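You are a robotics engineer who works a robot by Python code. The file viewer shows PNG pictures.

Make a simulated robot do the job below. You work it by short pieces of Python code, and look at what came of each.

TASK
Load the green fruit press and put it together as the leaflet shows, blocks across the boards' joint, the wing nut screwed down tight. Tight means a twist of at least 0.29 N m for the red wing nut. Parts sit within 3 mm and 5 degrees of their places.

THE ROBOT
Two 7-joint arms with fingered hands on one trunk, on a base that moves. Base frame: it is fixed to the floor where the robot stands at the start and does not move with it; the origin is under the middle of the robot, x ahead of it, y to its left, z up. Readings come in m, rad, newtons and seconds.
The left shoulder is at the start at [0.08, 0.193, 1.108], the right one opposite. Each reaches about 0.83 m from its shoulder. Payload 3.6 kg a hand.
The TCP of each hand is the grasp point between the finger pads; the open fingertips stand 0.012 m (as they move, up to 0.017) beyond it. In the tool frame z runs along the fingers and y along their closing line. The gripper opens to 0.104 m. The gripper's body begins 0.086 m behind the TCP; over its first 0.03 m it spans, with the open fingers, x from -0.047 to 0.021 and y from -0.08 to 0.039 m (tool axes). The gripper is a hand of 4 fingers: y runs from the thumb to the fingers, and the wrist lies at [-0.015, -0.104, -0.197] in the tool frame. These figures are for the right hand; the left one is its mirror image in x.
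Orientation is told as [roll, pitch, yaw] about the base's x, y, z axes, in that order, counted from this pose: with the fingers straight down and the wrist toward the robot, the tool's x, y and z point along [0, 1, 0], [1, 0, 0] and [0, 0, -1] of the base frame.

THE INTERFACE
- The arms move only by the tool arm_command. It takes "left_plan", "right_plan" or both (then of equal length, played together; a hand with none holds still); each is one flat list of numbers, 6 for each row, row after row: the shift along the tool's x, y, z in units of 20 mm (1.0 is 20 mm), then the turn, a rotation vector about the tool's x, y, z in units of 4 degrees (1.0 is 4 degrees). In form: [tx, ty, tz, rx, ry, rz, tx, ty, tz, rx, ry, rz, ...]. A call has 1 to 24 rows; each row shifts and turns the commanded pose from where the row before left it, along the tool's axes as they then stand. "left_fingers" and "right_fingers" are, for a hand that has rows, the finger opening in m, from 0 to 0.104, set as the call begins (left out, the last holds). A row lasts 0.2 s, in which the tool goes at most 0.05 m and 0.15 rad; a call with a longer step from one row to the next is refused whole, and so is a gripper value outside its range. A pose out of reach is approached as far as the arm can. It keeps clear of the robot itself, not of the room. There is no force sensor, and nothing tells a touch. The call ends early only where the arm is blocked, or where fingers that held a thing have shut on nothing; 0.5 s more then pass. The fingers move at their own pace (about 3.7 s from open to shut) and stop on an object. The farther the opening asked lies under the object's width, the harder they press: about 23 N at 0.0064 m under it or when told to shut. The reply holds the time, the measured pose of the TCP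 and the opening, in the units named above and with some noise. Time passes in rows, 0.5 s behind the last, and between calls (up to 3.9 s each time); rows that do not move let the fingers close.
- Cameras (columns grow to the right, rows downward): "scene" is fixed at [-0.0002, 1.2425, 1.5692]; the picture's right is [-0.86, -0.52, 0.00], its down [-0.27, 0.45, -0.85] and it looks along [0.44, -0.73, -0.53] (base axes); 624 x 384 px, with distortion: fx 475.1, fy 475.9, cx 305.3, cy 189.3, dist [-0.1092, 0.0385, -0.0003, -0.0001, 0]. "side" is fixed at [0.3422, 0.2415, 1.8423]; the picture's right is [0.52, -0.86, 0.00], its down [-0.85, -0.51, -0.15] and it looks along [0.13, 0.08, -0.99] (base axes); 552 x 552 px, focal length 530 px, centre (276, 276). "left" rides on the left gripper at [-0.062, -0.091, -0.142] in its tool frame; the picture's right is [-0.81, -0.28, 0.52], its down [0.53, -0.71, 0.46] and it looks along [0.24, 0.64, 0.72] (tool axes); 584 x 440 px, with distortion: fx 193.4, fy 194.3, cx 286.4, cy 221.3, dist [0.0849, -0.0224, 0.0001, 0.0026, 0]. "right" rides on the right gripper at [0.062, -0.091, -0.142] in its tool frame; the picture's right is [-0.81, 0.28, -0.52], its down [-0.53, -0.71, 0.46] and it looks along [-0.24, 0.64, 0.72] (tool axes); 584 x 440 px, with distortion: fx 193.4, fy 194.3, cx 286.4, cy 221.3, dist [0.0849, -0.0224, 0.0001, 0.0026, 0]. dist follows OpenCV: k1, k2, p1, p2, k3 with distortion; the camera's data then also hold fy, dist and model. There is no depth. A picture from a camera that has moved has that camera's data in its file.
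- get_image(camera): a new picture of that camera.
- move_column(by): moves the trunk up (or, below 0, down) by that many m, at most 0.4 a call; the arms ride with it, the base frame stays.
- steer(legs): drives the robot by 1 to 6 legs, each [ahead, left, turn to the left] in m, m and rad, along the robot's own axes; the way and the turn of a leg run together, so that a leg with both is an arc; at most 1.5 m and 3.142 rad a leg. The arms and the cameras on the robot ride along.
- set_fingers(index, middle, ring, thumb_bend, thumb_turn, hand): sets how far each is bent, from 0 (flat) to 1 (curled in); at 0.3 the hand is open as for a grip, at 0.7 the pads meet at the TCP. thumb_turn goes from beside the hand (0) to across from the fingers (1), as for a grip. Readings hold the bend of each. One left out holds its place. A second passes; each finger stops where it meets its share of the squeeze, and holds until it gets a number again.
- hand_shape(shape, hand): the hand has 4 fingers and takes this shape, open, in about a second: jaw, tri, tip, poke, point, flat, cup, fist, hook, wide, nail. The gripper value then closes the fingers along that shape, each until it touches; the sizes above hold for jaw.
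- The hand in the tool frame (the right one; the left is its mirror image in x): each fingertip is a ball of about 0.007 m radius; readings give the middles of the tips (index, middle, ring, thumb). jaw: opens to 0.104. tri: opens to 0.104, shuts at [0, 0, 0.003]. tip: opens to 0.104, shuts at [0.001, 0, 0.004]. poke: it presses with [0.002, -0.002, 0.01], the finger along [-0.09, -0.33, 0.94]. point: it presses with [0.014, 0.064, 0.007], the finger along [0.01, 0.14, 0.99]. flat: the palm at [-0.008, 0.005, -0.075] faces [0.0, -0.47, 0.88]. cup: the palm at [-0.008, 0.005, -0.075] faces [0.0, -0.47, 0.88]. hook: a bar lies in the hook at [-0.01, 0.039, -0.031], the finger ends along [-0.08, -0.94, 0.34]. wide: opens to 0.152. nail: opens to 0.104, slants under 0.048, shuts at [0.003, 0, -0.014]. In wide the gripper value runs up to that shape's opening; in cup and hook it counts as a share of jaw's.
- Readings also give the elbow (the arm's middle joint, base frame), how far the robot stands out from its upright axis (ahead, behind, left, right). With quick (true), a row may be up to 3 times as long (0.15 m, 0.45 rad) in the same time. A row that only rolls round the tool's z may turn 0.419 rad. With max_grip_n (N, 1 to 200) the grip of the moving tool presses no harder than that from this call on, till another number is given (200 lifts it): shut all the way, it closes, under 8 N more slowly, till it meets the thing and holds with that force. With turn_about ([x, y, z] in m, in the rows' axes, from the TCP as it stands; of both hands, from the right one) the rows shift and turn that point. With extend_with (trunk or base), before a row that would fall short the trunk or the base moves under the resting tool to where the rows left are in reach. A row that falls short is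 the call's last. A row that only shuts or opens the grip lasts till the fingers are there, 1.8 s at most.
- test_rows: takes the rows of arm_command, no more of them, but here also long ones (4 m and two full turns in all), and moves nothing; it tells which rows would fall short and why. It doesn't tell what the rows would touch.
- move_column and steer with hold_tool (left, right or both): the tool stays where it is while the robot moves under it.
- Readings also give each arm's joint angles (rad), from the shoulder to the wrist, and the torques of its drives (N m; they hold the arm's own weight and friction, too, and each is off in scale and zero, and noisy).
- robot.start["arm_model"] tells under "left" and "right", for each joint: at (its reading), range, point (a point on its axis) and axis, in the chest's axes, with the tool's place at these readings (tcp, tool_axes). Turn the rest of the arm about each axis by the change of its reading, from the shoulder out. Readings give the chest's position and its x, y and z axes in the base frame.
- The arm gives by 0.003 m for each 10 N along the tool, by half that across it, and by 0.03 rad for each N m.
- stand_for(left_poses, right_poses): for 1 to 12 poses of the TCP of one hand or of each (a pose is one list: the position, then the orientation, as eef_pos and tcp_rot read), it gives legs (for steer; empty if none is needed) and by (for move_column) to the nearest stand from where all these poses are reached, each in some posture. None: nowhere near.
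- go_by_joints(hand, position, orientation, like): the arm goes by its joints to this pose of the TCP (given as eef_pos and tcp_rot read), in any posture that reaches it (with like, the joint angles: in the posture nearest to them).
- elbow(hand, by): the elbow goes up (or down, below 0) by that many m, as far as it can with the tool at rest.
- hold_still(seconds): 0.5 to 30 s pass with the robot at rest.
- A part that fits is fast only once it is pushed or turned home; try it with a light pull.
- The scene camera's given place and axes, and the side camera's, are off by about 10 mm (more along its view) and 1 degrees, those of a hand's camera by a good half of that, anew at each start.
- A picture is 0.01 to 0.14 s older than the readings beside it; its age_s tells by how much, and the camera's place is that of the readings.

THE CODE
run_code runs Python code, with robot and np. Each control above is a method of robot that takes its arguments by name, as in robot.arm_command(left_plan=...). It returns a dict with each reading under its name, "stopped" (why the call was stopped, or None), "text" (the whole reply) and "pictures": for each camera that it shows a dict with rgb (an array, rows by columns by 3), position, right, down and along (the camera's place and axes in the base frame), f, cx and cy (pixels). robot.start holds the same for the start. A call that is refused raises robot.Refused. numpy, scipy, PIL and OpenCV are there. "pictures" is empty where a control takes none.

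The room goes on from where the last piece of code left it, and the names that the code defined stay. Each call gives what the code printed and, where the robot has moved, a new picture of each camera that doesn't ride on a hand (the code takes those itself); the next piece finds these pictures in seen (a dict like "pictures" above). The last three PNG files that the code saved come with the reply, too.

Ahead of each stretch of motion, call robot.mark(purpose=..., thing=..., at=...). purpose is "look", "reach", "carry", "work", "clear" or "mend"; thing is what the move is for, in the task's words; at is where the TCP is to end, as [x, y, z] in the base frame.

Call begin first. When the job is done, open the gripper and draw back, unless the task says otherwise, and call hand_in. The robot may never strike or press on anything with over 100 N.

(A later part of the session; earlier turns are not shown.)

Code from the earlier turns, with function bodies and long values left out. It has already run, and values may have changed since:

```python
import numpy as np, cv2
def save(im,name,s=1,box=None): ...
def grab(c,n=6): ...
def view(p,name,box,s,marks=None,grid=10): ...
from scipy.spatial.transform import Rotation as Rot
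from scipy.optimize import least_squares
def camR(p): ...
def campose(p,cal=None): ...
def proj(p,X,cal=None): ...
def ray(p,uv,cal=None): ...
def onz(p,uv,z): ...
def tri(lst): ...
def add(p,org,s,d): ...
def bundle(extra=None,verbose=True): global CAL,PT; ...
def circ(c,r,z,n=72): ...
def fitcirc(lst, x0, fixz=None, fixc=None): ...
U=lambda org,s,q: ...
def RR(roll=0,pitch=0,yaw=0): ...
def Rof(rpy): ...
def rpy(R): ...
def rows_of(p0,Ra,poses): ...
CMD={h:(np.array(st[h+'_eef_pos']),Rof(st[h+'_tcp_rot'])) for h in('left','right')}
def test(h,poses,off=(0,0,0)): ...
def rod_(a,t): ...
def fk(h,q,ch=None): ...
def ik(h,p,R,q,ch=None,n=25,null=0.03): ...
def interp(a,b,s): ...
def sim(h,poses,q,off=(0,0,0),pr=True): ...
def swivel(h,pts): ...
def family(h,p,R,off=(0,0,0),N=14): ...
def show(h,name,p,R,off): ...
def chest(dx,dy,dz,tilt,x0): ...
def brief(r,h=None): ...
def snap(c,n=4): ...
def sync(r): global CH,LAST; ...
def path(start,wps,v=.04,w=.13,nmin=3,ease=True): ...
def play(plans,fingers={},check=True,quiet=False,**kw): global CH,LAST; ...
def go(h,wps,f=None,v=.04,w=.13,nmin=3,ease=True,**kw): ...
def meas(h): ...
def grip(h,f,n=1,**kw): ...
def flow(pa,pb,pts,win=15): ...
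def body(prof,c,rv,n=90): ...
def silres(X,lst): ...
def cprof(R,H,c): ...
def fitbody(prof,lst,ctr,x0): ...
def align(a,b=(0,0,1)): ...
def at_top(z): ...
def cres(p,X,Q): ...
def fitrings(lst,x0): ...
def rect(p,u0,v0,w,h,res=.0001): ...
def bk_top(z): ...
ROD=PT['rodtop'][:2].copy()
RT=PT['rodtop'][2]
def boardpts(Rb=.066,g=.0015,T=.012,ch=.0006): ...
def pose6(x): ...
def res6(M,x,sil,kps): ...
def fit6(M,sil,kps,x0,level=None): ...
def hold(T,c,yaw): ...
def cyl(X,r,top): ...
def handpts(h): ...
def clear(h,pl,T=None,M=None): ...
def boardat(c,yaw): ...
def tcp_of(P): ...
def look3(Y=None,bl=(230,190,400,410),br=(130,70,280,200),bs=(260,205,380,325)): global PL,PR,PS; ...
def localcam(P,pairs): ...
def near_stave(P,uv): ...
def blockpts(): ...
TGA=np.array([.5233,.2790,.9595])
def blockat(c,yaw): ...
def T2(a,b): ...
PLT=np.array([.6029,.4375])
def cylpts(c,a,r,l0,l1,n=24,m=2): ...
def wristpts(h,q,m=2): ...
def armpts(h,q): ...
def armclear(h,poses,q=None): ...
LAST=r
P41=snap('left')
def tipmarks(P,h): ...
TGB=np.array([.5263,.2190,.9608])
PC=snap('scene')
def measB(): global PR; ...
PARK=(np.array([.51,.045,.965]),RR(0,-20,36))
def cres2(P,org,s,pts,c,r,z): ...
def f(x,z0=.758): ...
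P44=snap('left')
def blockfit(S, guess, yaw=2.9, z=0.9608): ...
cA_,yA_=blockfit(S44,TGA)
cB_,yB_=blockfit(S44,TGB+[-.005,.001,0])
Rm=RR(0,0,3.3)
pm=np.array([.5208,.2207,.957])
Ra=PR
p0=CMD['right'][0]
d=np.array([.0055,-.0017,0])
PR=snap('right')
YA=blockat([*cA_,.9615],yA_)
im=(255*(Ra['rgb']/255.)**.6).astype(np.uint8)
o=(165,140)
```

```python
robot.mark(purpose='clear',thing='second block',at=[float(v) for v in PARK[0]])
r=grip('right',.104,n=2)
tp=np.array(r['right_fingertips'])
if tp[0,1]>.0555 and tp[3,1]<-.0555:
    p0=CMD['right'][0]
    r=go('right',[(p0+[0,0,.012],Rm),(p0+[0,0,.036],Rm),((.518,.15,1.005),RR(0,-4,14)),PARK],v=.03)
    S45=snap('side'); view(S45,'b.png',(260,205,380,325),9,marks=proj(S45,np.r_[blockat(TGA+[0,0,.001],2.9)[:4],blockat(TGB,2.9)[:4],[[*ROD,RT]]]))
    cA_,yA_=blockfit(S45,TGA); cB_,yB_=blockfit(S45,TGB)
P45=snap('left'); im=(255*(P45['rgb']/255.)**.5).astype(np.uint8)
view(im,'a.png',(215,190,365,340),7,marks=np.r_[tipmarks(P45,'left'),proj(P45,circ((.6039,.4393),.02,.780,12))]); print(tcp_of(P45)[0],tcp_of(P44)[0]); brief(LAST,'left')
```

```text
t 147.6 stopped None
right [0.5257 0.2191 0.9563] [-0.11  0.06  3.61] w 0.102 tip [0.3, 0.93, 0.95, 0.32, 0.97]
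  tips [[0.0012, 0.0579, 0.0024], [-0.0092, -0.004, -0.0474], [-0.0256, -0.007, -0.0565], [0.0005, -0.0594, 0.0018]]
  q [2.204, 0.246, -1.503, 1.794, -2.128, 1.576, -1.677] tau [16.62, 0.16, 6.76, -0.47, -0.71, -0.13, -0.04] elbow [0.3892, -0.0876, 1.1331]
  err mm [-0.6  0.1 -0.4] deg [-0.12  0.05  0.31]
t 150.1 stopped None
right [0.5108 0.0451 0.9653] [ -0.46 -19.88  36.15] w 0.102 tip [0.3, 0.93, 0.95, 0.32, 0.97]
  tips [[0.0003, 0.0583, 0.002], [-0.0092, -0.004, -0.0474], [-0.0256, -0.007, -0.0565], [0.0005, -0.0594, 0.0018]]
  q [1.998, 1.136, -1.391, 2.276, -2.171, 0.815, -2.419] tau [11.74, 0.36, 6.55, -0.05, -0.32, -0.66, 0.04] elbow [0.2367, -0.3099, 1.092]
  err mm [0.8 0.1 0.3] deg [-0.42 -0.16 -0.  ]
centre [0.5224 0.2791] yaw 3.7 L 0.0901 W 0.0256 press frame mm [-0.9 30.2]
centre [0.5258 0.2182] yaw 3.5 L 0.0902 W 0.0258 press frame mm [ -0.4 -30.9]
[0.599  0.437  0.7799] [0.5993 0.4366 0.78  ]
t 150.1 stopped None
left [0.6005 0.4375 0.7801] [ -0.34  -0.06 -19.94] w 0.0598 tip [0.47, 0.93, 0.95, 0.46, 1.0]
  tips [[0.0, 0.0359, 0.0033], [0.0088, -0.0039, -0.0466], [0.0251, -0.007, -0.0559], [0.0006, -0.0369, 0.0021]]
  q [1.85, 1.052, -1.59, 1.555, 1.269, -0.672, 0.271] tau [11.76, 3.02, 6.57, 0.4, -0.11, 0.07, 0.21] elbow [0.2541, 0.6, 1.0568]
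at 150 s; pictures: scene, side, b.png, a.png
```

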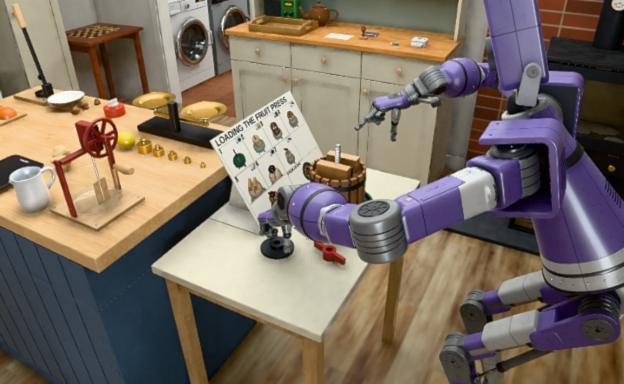

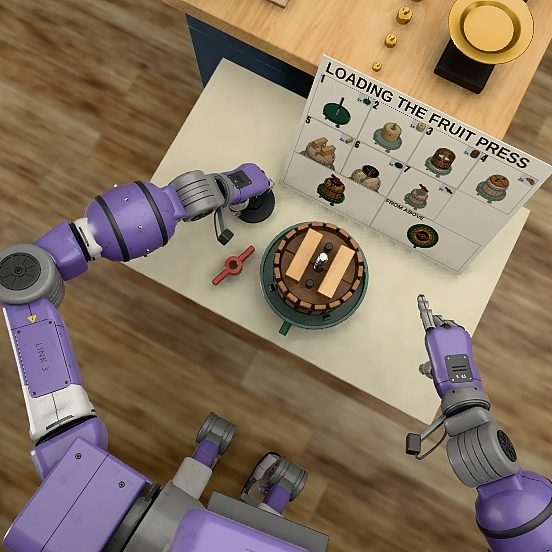

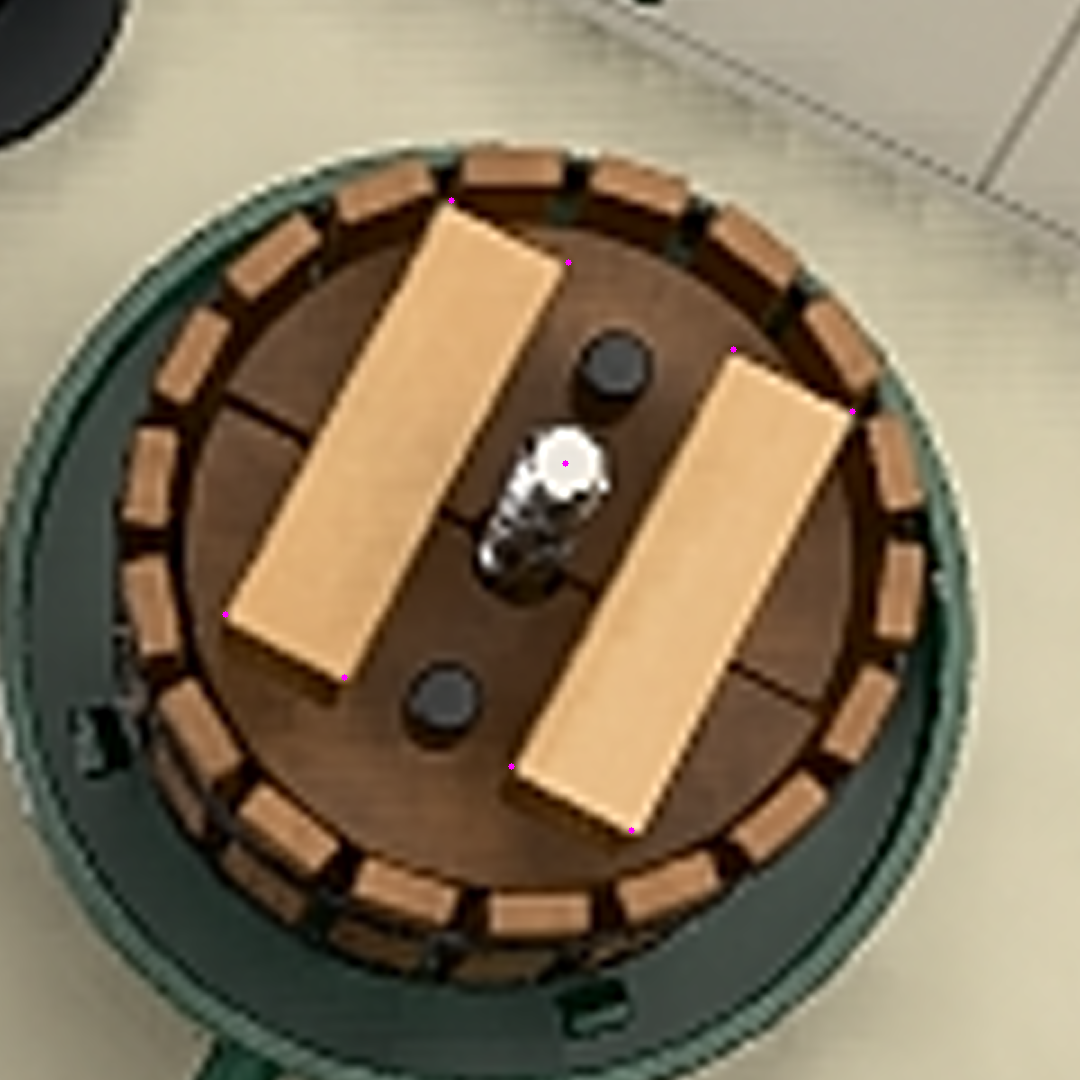

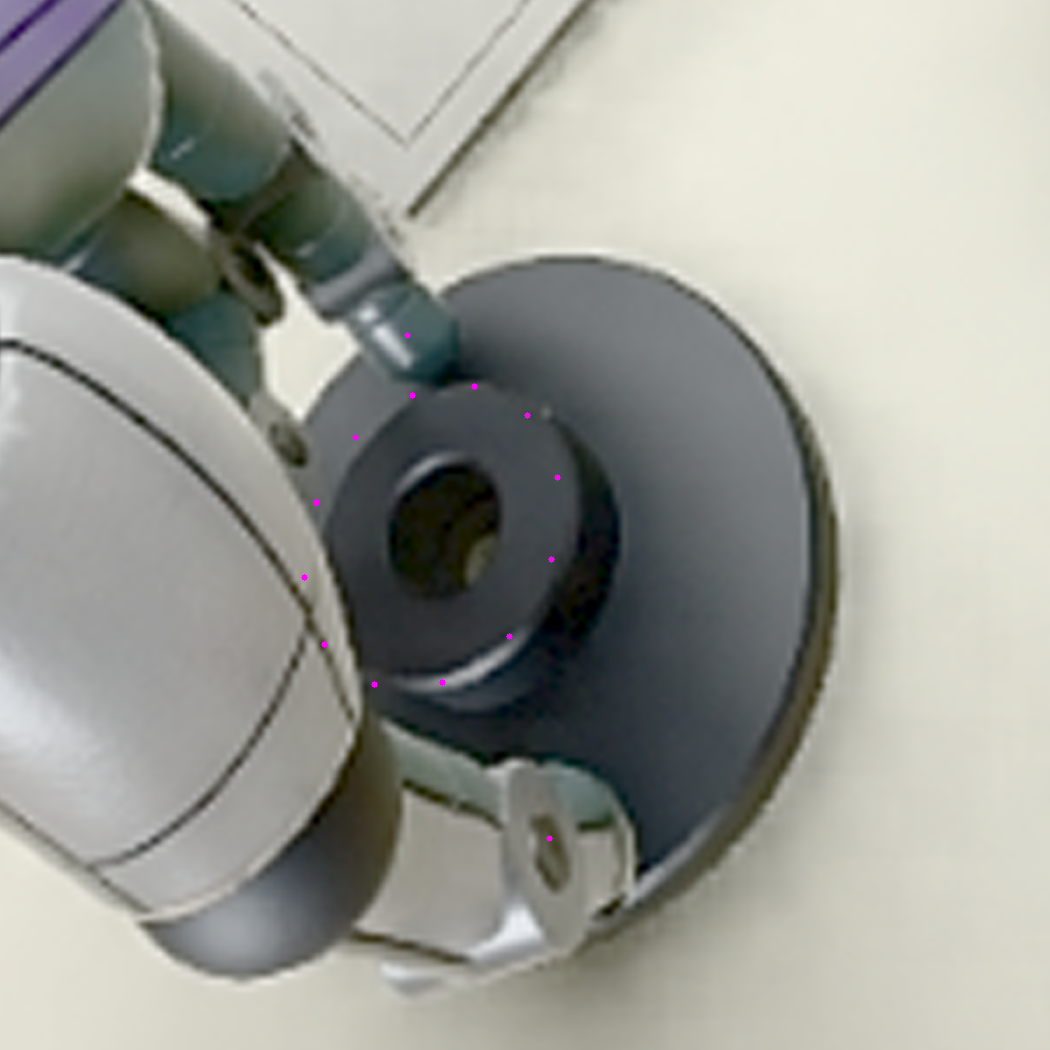

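```python
o=(215,190); p,R=tcp_of(P45)
X=tri([(P45,U(o,7,(444,528))),(P41,U((265,235),10,(365,456)))]); print('tri',X)
for z in (.777,.7785,.780):
    X=onz(P45,U(o,7,(444,527)),z); X2=onz(P45,U(o,7,(438,521)),z); print(z,X,R.T@(X-p),R.T@(X2-p))
    print(fitcirc([(P45,o,7,[(570,256),(700,298),(790,430),(812,560),(780,720),(700,850),(445,298),(310,410)])],[*PLT,z-.014,.045],fixz=z-.014))
```

```text
tri [0.6104 0.4409 0.768 ]
0.777 [0.6041 0.438  0.777 ] [0.0027 0.0044 0.0029] [0.0034 0.0057 0.0029]
(array([0.6043, 0.4392, 0.763 , 0.0469]), np.float64(0.55))
0.7785 [0.603  0.4377 0.7785] [0.002  0.0035 0.0014] [0.0026 0.0048 0.0014]
(array([0.6032, 0.4389, 0.7645, 0.0464]), np.float64(0.55))
0.78 [0.6019 0.4373 0.78  ] [ 0.0013  0.0026 -0.0001] [ 0.0019  0.0038 -0.0001]
(array([0.6022, 0.4385, 0.766 , 0.046 ]), np.float64(0.55))
at 150 s; pictures: none, as the robot has not moved
```

```python
robot.mark(purpose='reach',thing='black plate',at=[.6028,.4385,.7785])
p0,R=CMD['left']; p1=p0+R@[.0018,.003,.0016]
r=play({'left':[(p1,R)]*7},{'left':0.0},check=False,max_grip_n=15)
P46=snap('left'); im=(255*(P46['rgb']/255.)**.5).astype(np.uint8)
view(im,'a.png',(215,190,365,340),7,marks=tipmarks(P46,'left'))
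Cc=snap('scene'); view((255*(Cc['rgb']/255.)**.6).astype(np.uint8),'b.png',(250,205,310,265),16)
```

```text
t 152.0 stopped None
left [0.6046 0.4376 0.7806] [ -0.34  -0.4  -20.  ] w 0.0328 tip [0.57, 0.94, 0.96, 0.56, 1.0]
  tips [[0.0009, 0.0222, 0.004], [0.0091, -0.0048, -0.0483], [0.0249, -0.0071, -0.0561], [0.0003, -0.0272, 0.0032]]
  q [1.848, 1.044, -1.587, 1.536, 1.279, -0.667, 0.257] tau [9.57, 2.63, 4.44, -0.01, 0.14, -0.82, 0.09] elbow [0.2539, 0.5992, 1.0563]
  err mm [-1.3 -3.3  3.2] deg [-0.46 -0.26  0.  ]
at 152 s; pictures: scene, side, a.png, b.png
```

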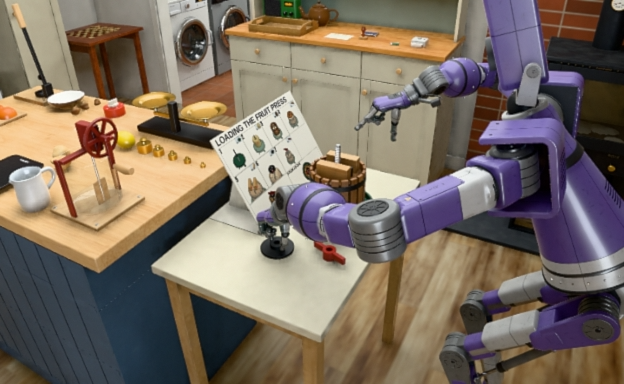

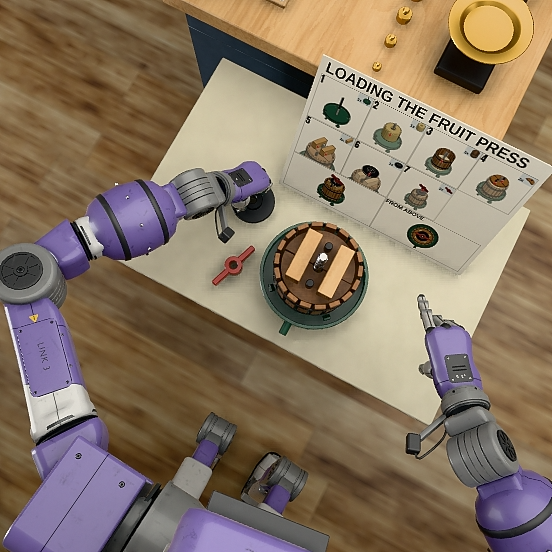

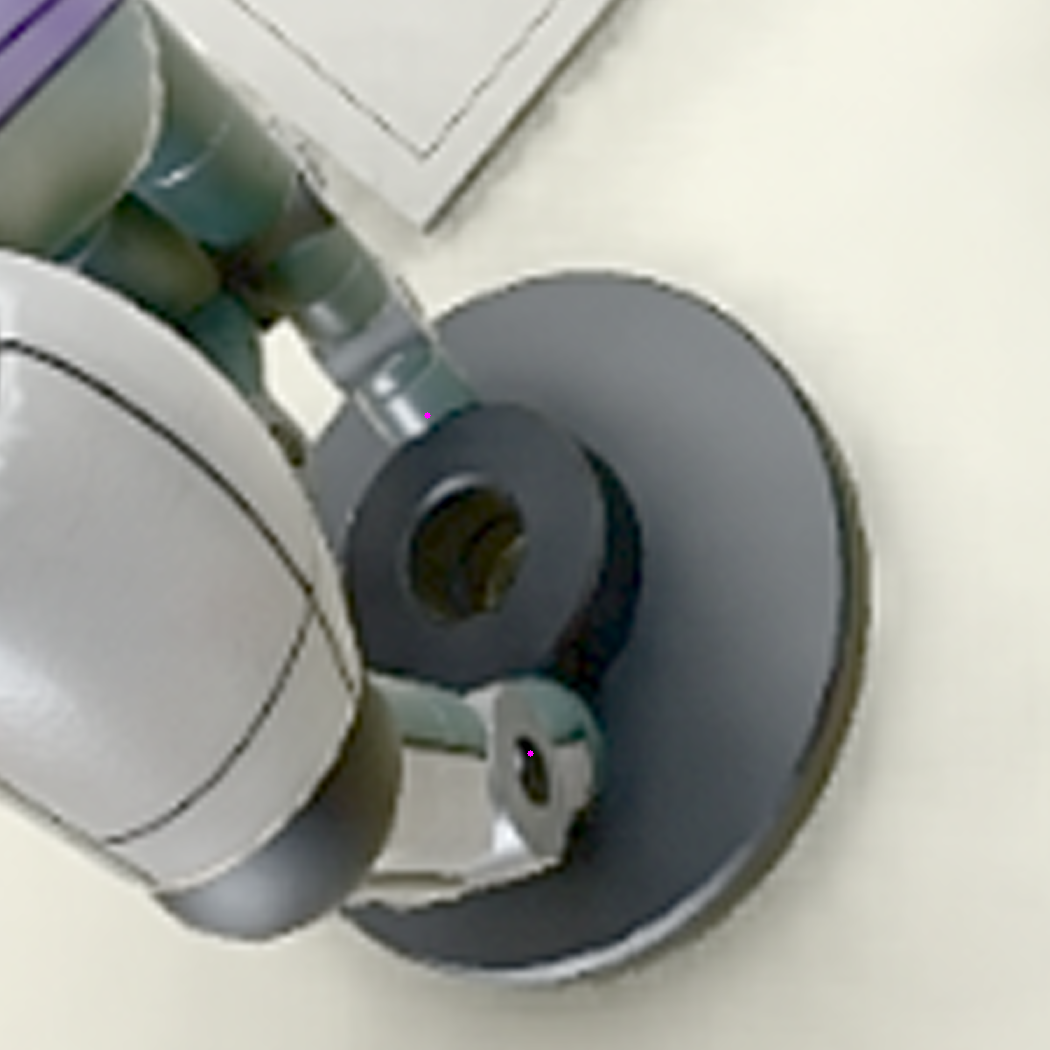

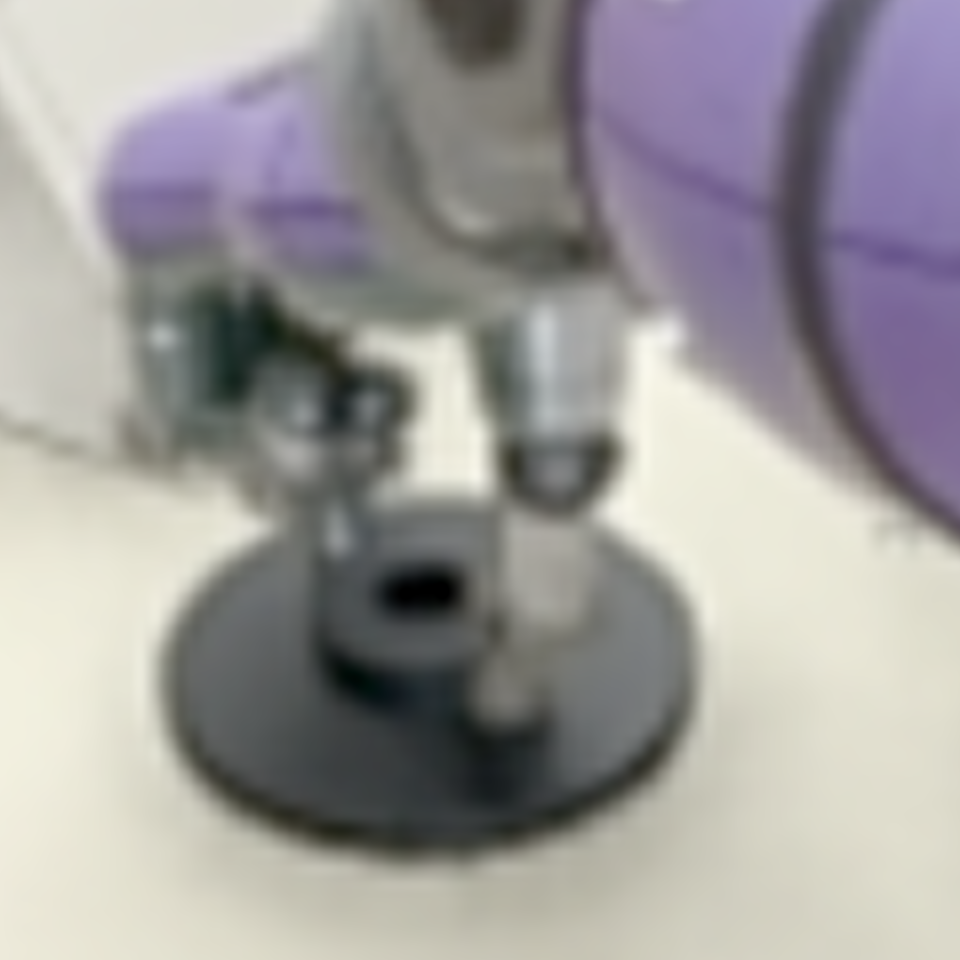

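```python
robot.mark(purpose='carry',thing='black plate',at=[.526,.249,.9845])
pg,Rg=meas('left')
r=go('left',[(p1+[0,0,.03],R)],v=.012)
P47=snap('left'); im=(255*(P47['rgb']/255.)**.5).astype(np.uint8)
view(im,'a.png',(215,190,365,340),7,marks=tipmarks(P47,'left'))
Cc=snap('scene'); view((255*(Cc['rgb']/255.)**.6).astype(np.uint8),'b.png',(250,205,310,265),16)
```

```text
t 153.5 stopped None
left [0.605  0.4393 0.8062] [ -0.34   0.11 -19.88] w 0.0308 tip [0.58, 1.0, 1.0, 0.56, 1.0]
  tips [[0.0009, 0.0222, 0.004], [0.009, -0.0025, -0.0578], [0.0247, -0.0051, -0.0657], [-0.0004, -0.026, 0.0036]]
  q [1.888, 1.063, -1.559, 1.569, 1.306, -0.737, 0.246] tau [14.81, 2.33, 9.41, 0.13, 0.09, 0.72, 0.2] elbow [0.2553, 0.6021, 1.0662]
  err mm [-0.9 -1.6 -1.2] deg [-0.28  0.22  0.12]
at 153 s; pictures: scene, side, a.png, b.png
```

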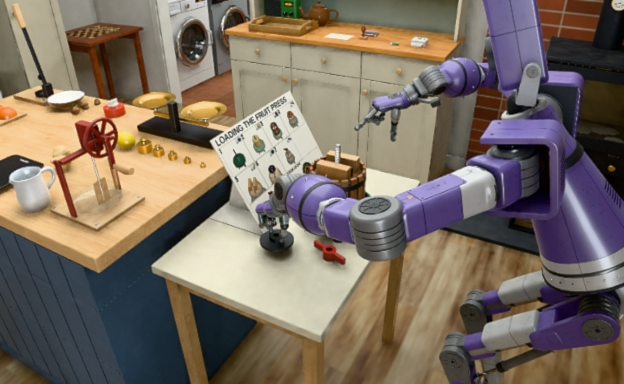

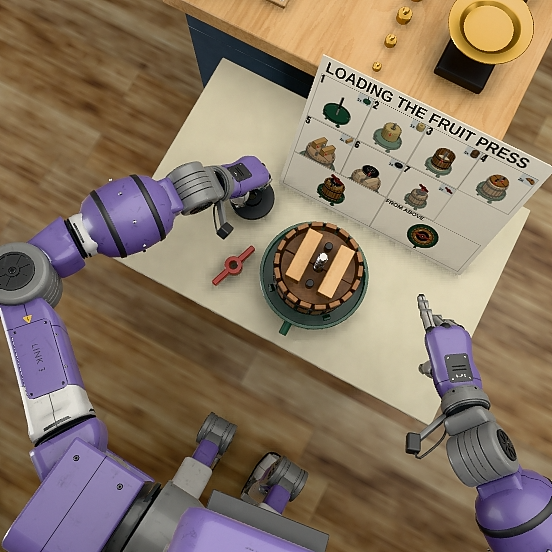

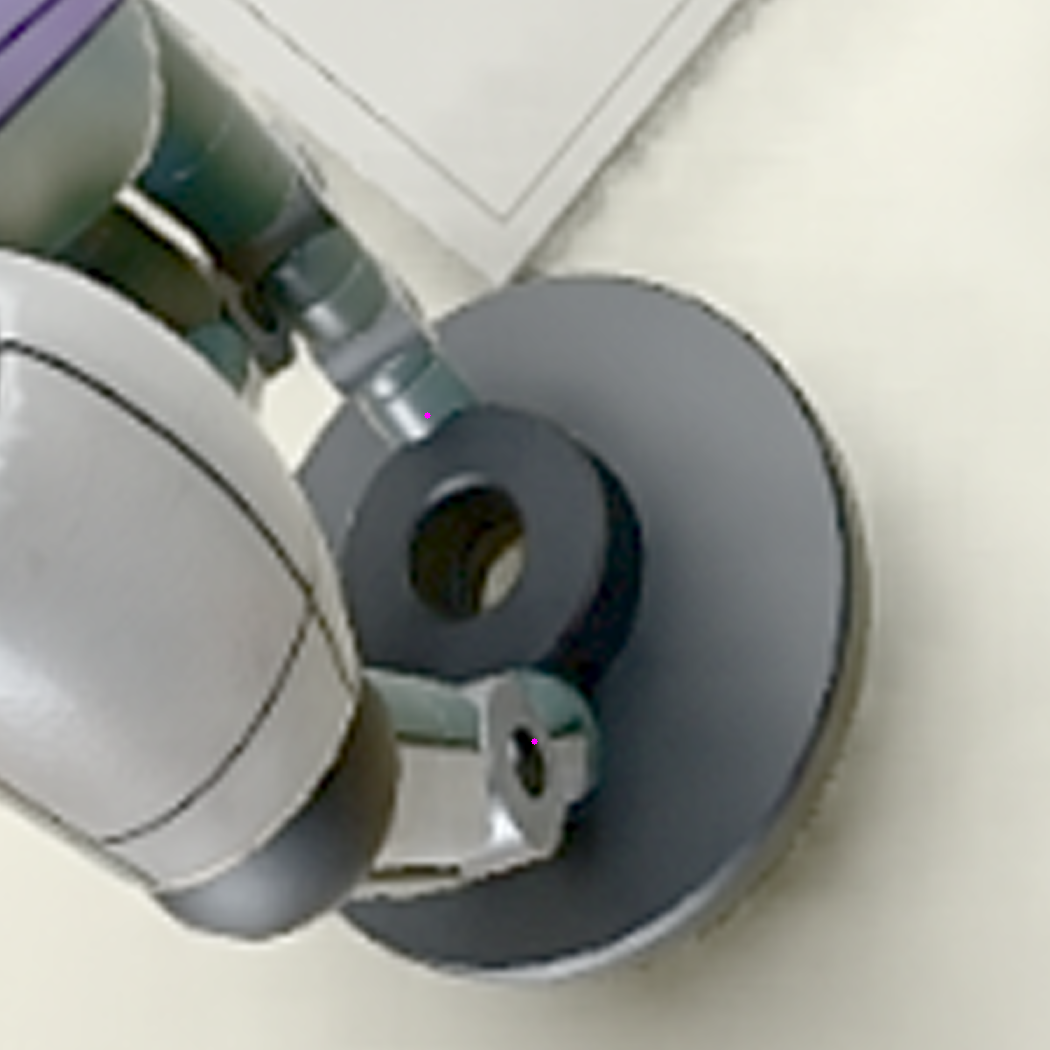

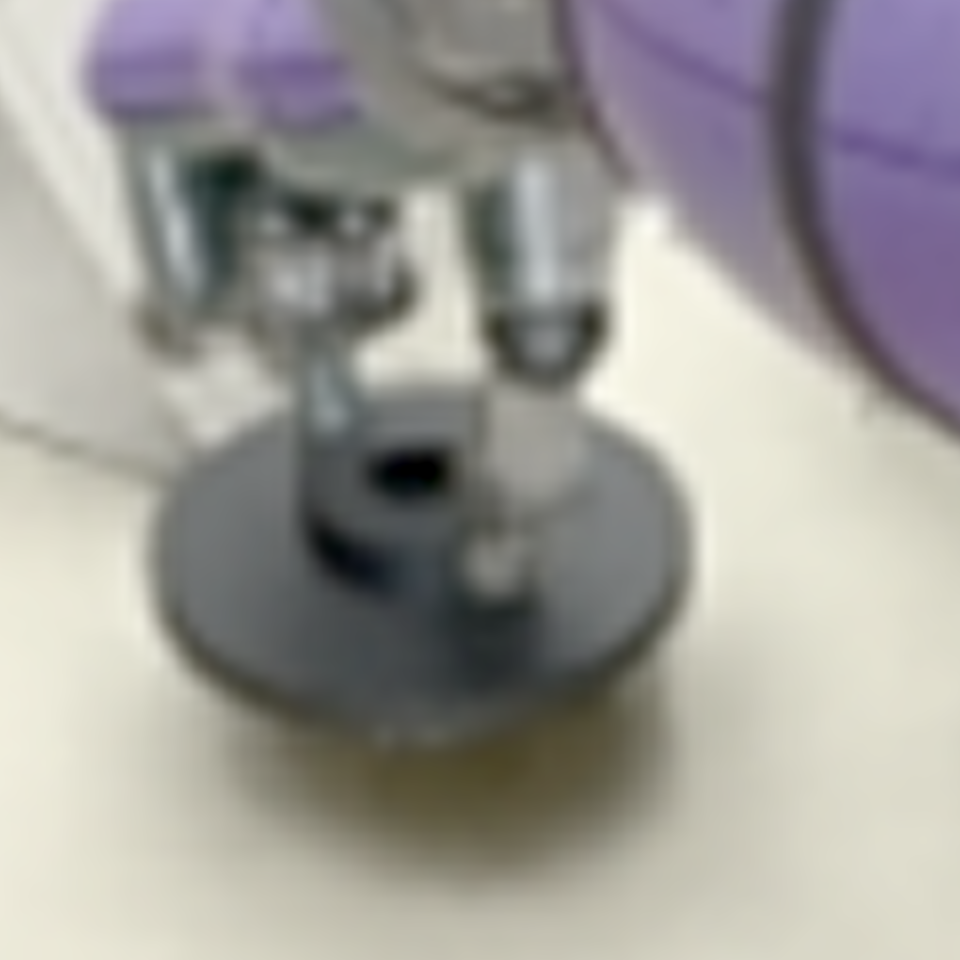

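```python
Rp=RR(0,0,-20); hb=np.array([.0003,-.002,.0225])
ptop=np.array([*ROD,RT])-Rp@hb+[.0005,.0018,.001]; print(ptop)
TP=(np.array([.0003,-.002,0.0005]),np.array([[0,1,0],[1,0,0],[0,0,-1.]]))
MP=np.r_[circ((0,0),.046,-.022,24),circ((0,0),.025,-.022,16),circ((0,0),.01,-.022,8)]
pl=path(CMD['left'],[((.595,.425,.92),Rp),((.565,.345,1.035),Rp),(ptop+[.005,.012,.026],Rp),(ptop+[0,0,.006],Rp)],v=.026)
clear('left',pl,TP,MP)
r=play({'left':pl})
def gam(P,g=.6): return (255*(P['rgb']/255.)**g).astype(np.uint8)
def look4(Y=None,bl=(215,190,385,360),br=(130,20,280,150)):
    global PL,PR,PC
    PL=snap('left'); PR=snap('right'); PC=snap('scene')
    view(gam(PL),'a.png',bl,6,marks=None if Y is None else proj(PL,Y))
    view(gam(PR,.7),'b.png',br,8,marks=None if Y is None else proj(PR,Y))
    view(gam(PC,.7),'c.png',(300,110,380,190),12,marks=None if Y is None else proj(PC,Y))
p,R=meas('left'); c=p+R@hb
look4(np.r_[circ(c[:2],.046,c[2],16),[c+[0,0,.022]],[[*ROD,z] for z in (RT,1.0,.98,.96)]])
```

```text
[0.5271 0.2499 1.0317]
[0.605 0.441 0.817] yaw  -20 hand: rod 0.134 basket 0.065 | part: rod 0.154 basket 0.084 minz 0.795
[0.604 0.44  0.837] yaw  -20 hand: rod 0.133 basket 0.070 | part: rod 0.153 basket 0.083 minz 0.814
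[0.602 0.437 0.861] yaw  -20 hand: rod 0.130 basket 0.081 | part: rod 0.149 basket 0.079 minz 0.839
[0.6   0.433 0.885] yaw  -20 hand: rod 0.128 basket 0.094 | part: rod 0.145 basket 0.075 minz 0.863
[0.597 0.428 0.909] yaw  -20 hand: rod 0.129 basket 0.105 | part: rod 0.139 basket 0.069 minz 0.887
[0.593 0.421 0.933] yaw  -20 hand: rod 0.132 basket 0.101 | part: rod 0.132 basket 0.062 minz 0.910
[0.589 0.412 0.955] yaw  -20 hand: rod 0.136 basket 0.092 | part: rod 0.122 basket 0.052 minz 0.933
[0.585 0.401 0.976] yaw  -20 hand: rod 0.141 basket 0.085 | part: rod 0.109 basket 0.041 minz 0.954
[0.58  0.387 0.996] yaw  -20 hand: rod 0.135 basket 0.081 | part: rod 0.095 basket 0.041 minz 0.974
[0.575 0.371 1.014] yaw  -20 hand: rod 0.118 basket 0.082 | part: rod 0.078 basket 0.052 minz 0.992
[0.568 0.353 1.03 ] yaw  -20 hand: rod 0.101 basket 0.086 | part: rod 0.059 basket 0.066 minz 1.007
[0.56  0.333 1.04 ] yaw  -20 hand: rod 0.083 basket 0.090 | part: rod 0.039 basket 0.077 minz 1.018
[0.552 0.311 1.048] yaw  -20 hand: rod 0.065 basket 0.096 | part: rod 0.022 basket 0.085 minz 1.026
[0.543 0.289 1.054] yaw  -20 hand: rod 0.052 basket 0.102 | part: rod 0.023 basket 0.090 minz 1.031
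[0.534 0.266 1.058] yaw  -20 hand: rod 0.044 basket 0.106 | part: rod 0.027 basket 0.094 minz 1.035
[0.529 0.253 1.047] yaw  -20 hand: rod 0.032 basket 0.095 | part: rod 0.016 basket 0.083 minz 1.024
[0.527 0.25  1.038] yaw  -20 hand: rod 0.023 basket 0.086 | part: rod 0.007 basket 0.074 minz 1.015
t 157.4 stopped None
left [0.5242 0.2487 1.0386] [ -0.29   0.11 -19.88] w 0.0309 tip [0.58, 1.0, 1.0, 0.56, 1.0]
  tips [[0.0009, 0.0222, 0.004], [0.009, -0.0025, -0.0578], [0.0247, -0.0051, -0.0657], [0.0008, -0.0266, 0.0032]]
  q [2.374, 0.813, -1.44, 1.988, 1.365, -1.351, 0.871] tau [14.16, -0.32, 8.84, -2.03, -0.82, 0.54, 0.25] elbow [0.3061, 0.5532, 1.1694]
  err mm [-2.9 -1.2  0.9] deg [-0.23  0.21  0.12]
at 157 s; pictures: scene, side, a.png, b.png, c.png
```

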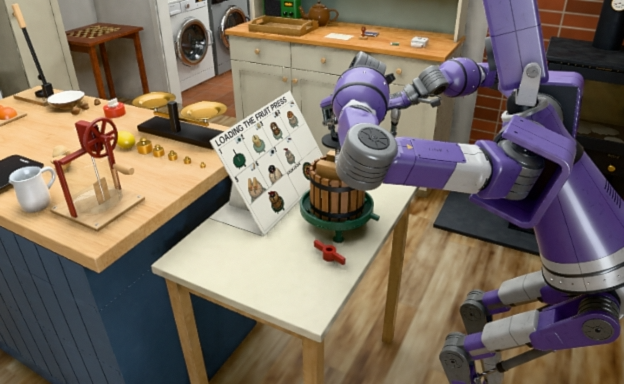

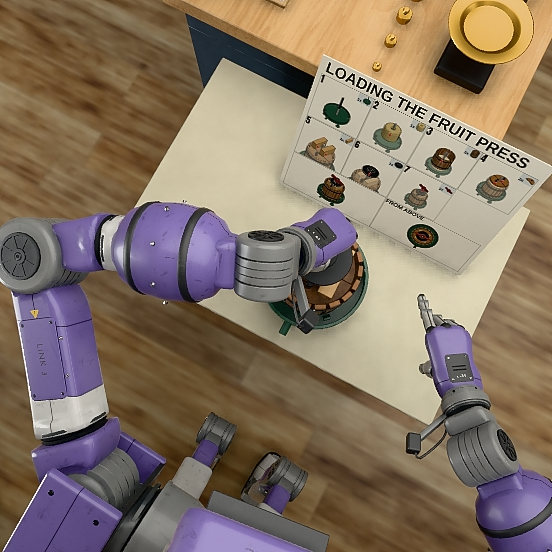

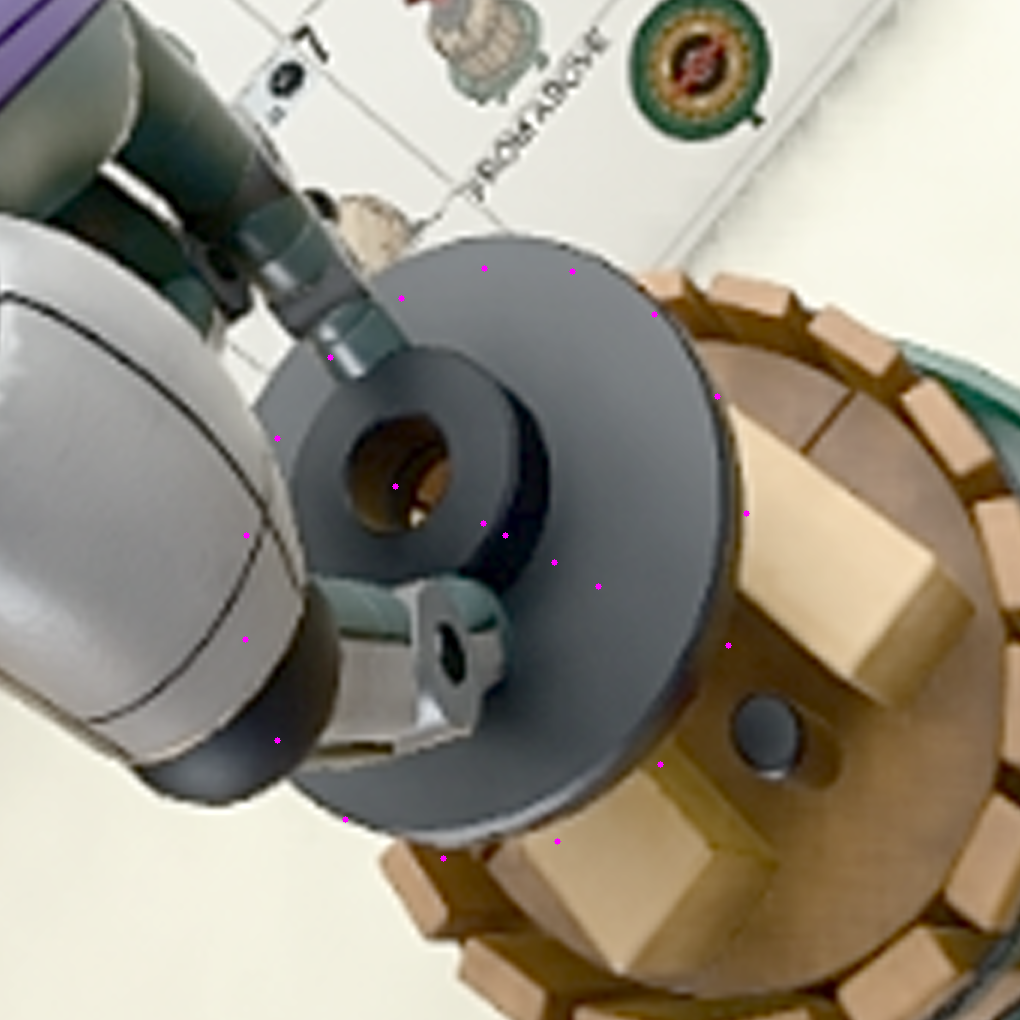

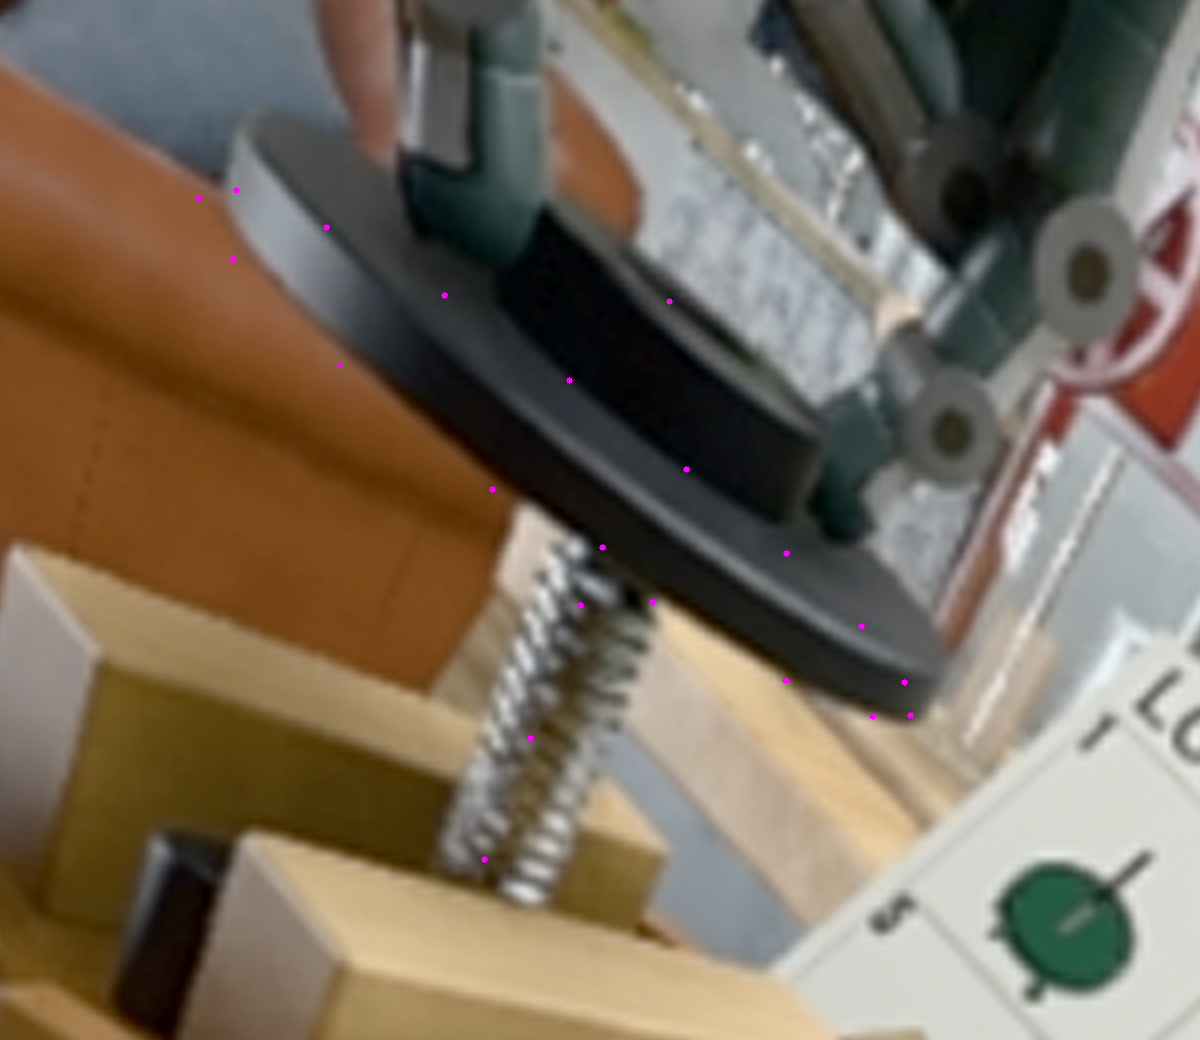

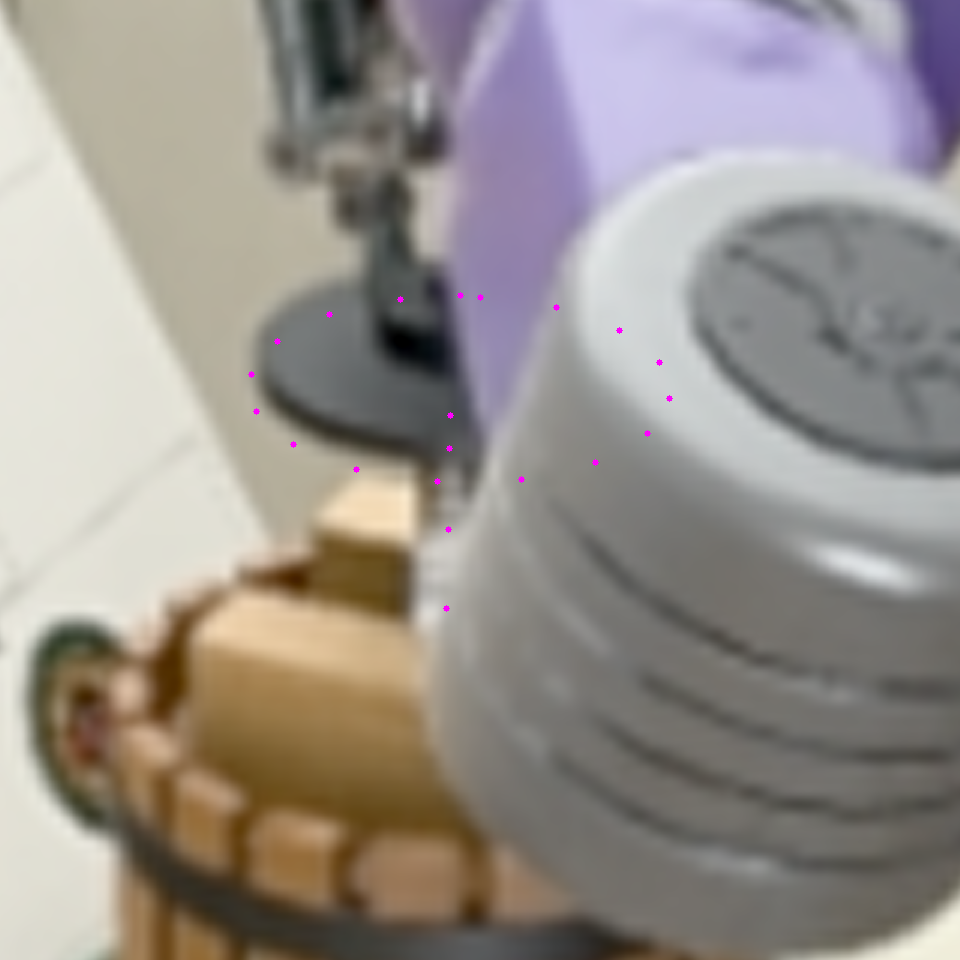

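```python
ZB=.9618
YA=blockat([*cA_,ZB],yA_); YB=blockat([*cB_,ZB],yB_)
oL,sL,oR,sR_=(215,190),6,(130,20),8
QL=localcam(PL,[(X,U(oL,sL,q)) for X,q in [(YA[3],(622,976)),(YA[2],(713,850)),(YA[6],(778,864)),(YB[3],(853,678)),(YB[2],(935,562)),(YB[6],(976,608)),(YB[7],(890,709))]])
QR=localcam(PR,[(X,U(oR,sR_,q)) for X,q in [(YA[3],(14,543)),(YA[2],(100,655)),(YA[1],(668,849)),(YB[3],(247,831)),(YB[2],(340,965)),(YB[0],(785,980))]])
DR=QR['position']-np.array(PR['position'])
def ringres(P,org,s,pts,c,Rm_,r,z):
    C=proj(P,c+circ((0,0),r,z,720)@Rm_.T); out=[]
    for q in pts:
        q=U(org,s,q); i=np.argmin(((C-q)**2).sum(1)); t=C[(i+1)%720]-C[i-1]; t/=np.linalg.norm(t); out.append(t[0]*(q-C[i])[1]-t[1]*(q-C[i])[0])
    return out
def f(x):
    c=x[:3]; M=Rot.from_rotvec([x[3]-1,x[4]-1,0]).as_matrix(); Rd=x[5]
    return np.r_[2*(proj(QL,c+M@[0,0,.022])-U(oL,sL,(399,472))),ringres(QL,oL,sL,[(510,234),(640,275),(722,450),(700,640),(600,775),(460,835),(300,790),(258,408),(370,275)],c,M,Rd,.008),
      ringres(QR,oR,sR_,[(245,128),(300,225),(450,365),(600,490),(780,610),(944,668)],c,M,Rd,.008),ringres(QR,oR,sR_,[(224,200),(300,305),(500,482),(700,627),(880,715),(922,718)],c,M,Rd,0),
      2*(proj(QR,c+M@[0,0,.022])-U(oR,sR_,(706,320)))]
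s=least_squares(f,[*c,1,1,.046],x_scale=.01,diff_step=1e-4); print(s.x[:3],(s.x[:3]-[*ROD,RT])*1000,np.degrees(s.x[3:5]-1),s.x[5],s.fun.round(1))
view(gam(PR,.7),'b.png',(130,20,280,150),8,marks=proj(QR,np.r_[[[*ROD,z] for z in (RT,1.0,.98,.96)],[s.x[:3]],circ(s.x[:2],.046,s.x[2],24)]))
```

```text
cam shift [-0.001   0.0004 -0.0009] [-0.4 -0.5 -0.2 -0.3  0.8 -0.2 -1.5  0.  -0.1 -0.   0.3  0.5  1.4  0.8 -0.3  0.1 -0.3]
cam shift [-0.0015 -0.0005 -0.001 ] [-0.6 -0.1  0.3  0.4  0.4  0.2 -0.8  0.2  0.6 -0.4 -0.1  0.  -0.5 -0.2 -0.3]
[0.5233 0.2482 1.0149] [-1.5052 -0.8204  6.7144] [0.4776 0.9722] 0.046476710323424986 [-0.8 -1.8 -0.3  0.6 -0.7  0.5  0.6  0.2  0.6 -0.5  0.1 -0.3  1.   1.   1.3  0.5 -1.   0.  -0.9 -1.  -0.9 -2.  -0.5 -3.5 -0. ]
at 157 s; pictures: b.png
```

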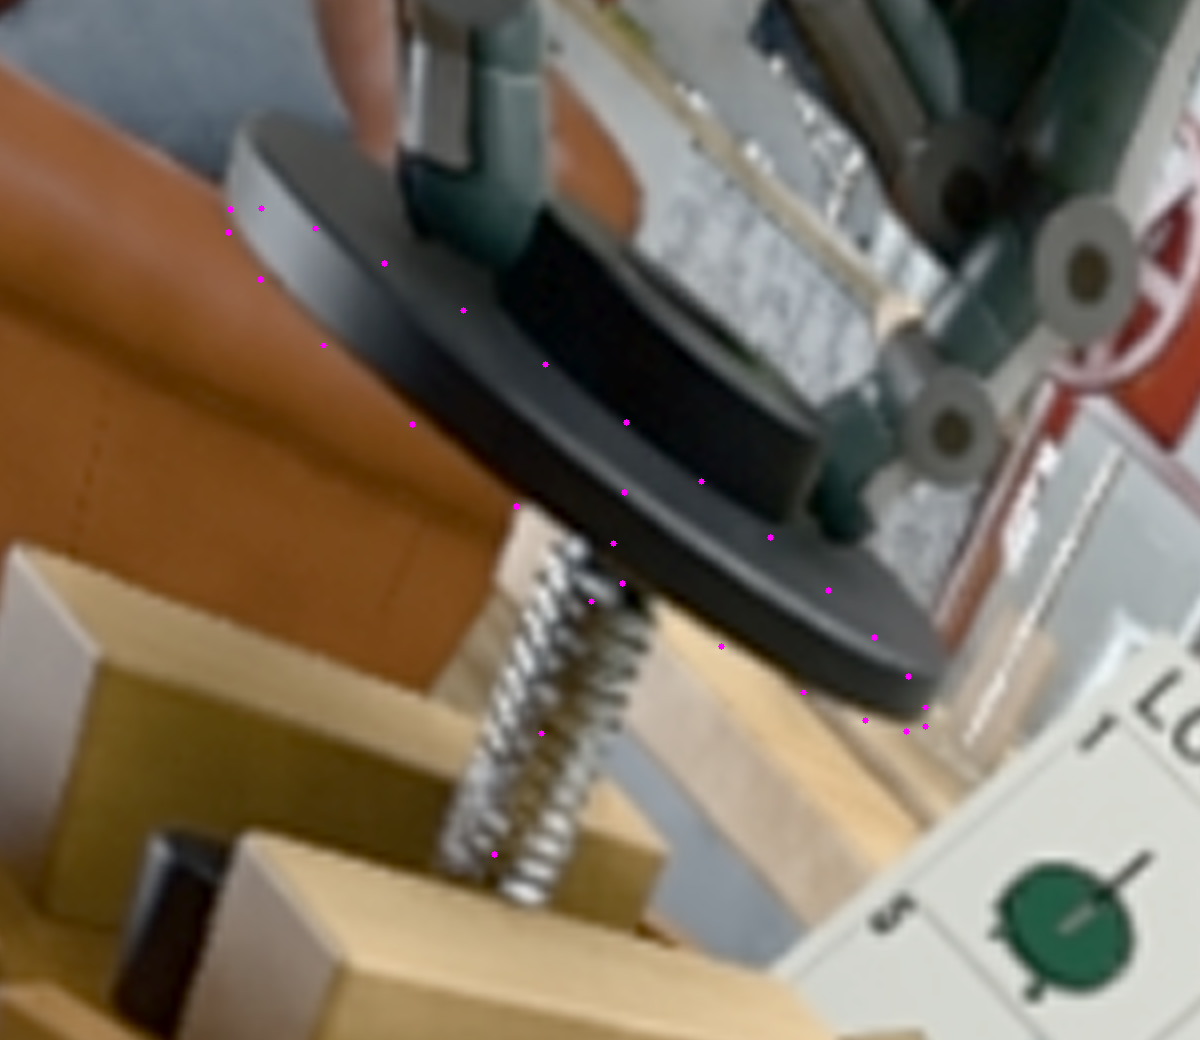

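```python
p0=CMD['left'][0]; pc_=p0+[.0010,.0009,0]
r=play({'left':[(pc_+[0,0,-z],Rp) for z in (.004,.009,.015,.021,.027)]},check=False)
e=np.array(r['left_eef_pos'])-CMD['left'][0]
if e[2]<.0025 and not r['stopped']:
    r=go('left',[(pc_+[0,0,-(1.0149-ZB)],Rp)],v=.008)
look4(None)
```

```text
t 158.8 stopped None
left [0.5287 0.2497 1.0106] [ -0.34   0.11 -19.88] w 0.0309 tip [0.58, 1.0, 1.0, 0.56, 1.0]
  tips [[0.0009, 0.0222, 0.004], [0.009, -0.0025, -0.0578], [0.0247, -0.0051, -0.0657], [0.0008, -0.0266, 0.0032]]
  q [2.318, 0.827, -1.461, 2.014, 1.304, -1.312, 0.888] tau [14.56, 0.12, 9.3, -1.98, -0.74, 0.51, 0.21] elbow [0.3133, 0.5538, 1.1527]
  err mm [ 0.6 -1.1 -0.1] deg [-0.28  0.22  0.12]
t 160.3 stopped None
left [0.5267 0.2497 0.9861] [ -0.29   0.   -20.11] w 0.0305 tip [0.58, 1.0, 1.0, 0.56, 1.0]
  tips [[0.0009, 0.0222, 0.004], [0.009, -0.0025, -0.0578], [0.0247, -0.0051, -0.0657], [0.0008, -0.0266, 0.0032]]
  q [2.265, 0.838, -1.48, 2.042, 1.239, -1.281, 0.915] tau [13.15, -0.02, 8.1, -1.18, -0.43, 0.24, 0.2] elbow [0.3095, 0.5592, 1.139]
  err mm [-1.4 -1.1  1.5] deg [-0.27  0.1  -0.11]
at 160 s; pictures: scene, side, a.png, b.png, c.png
```

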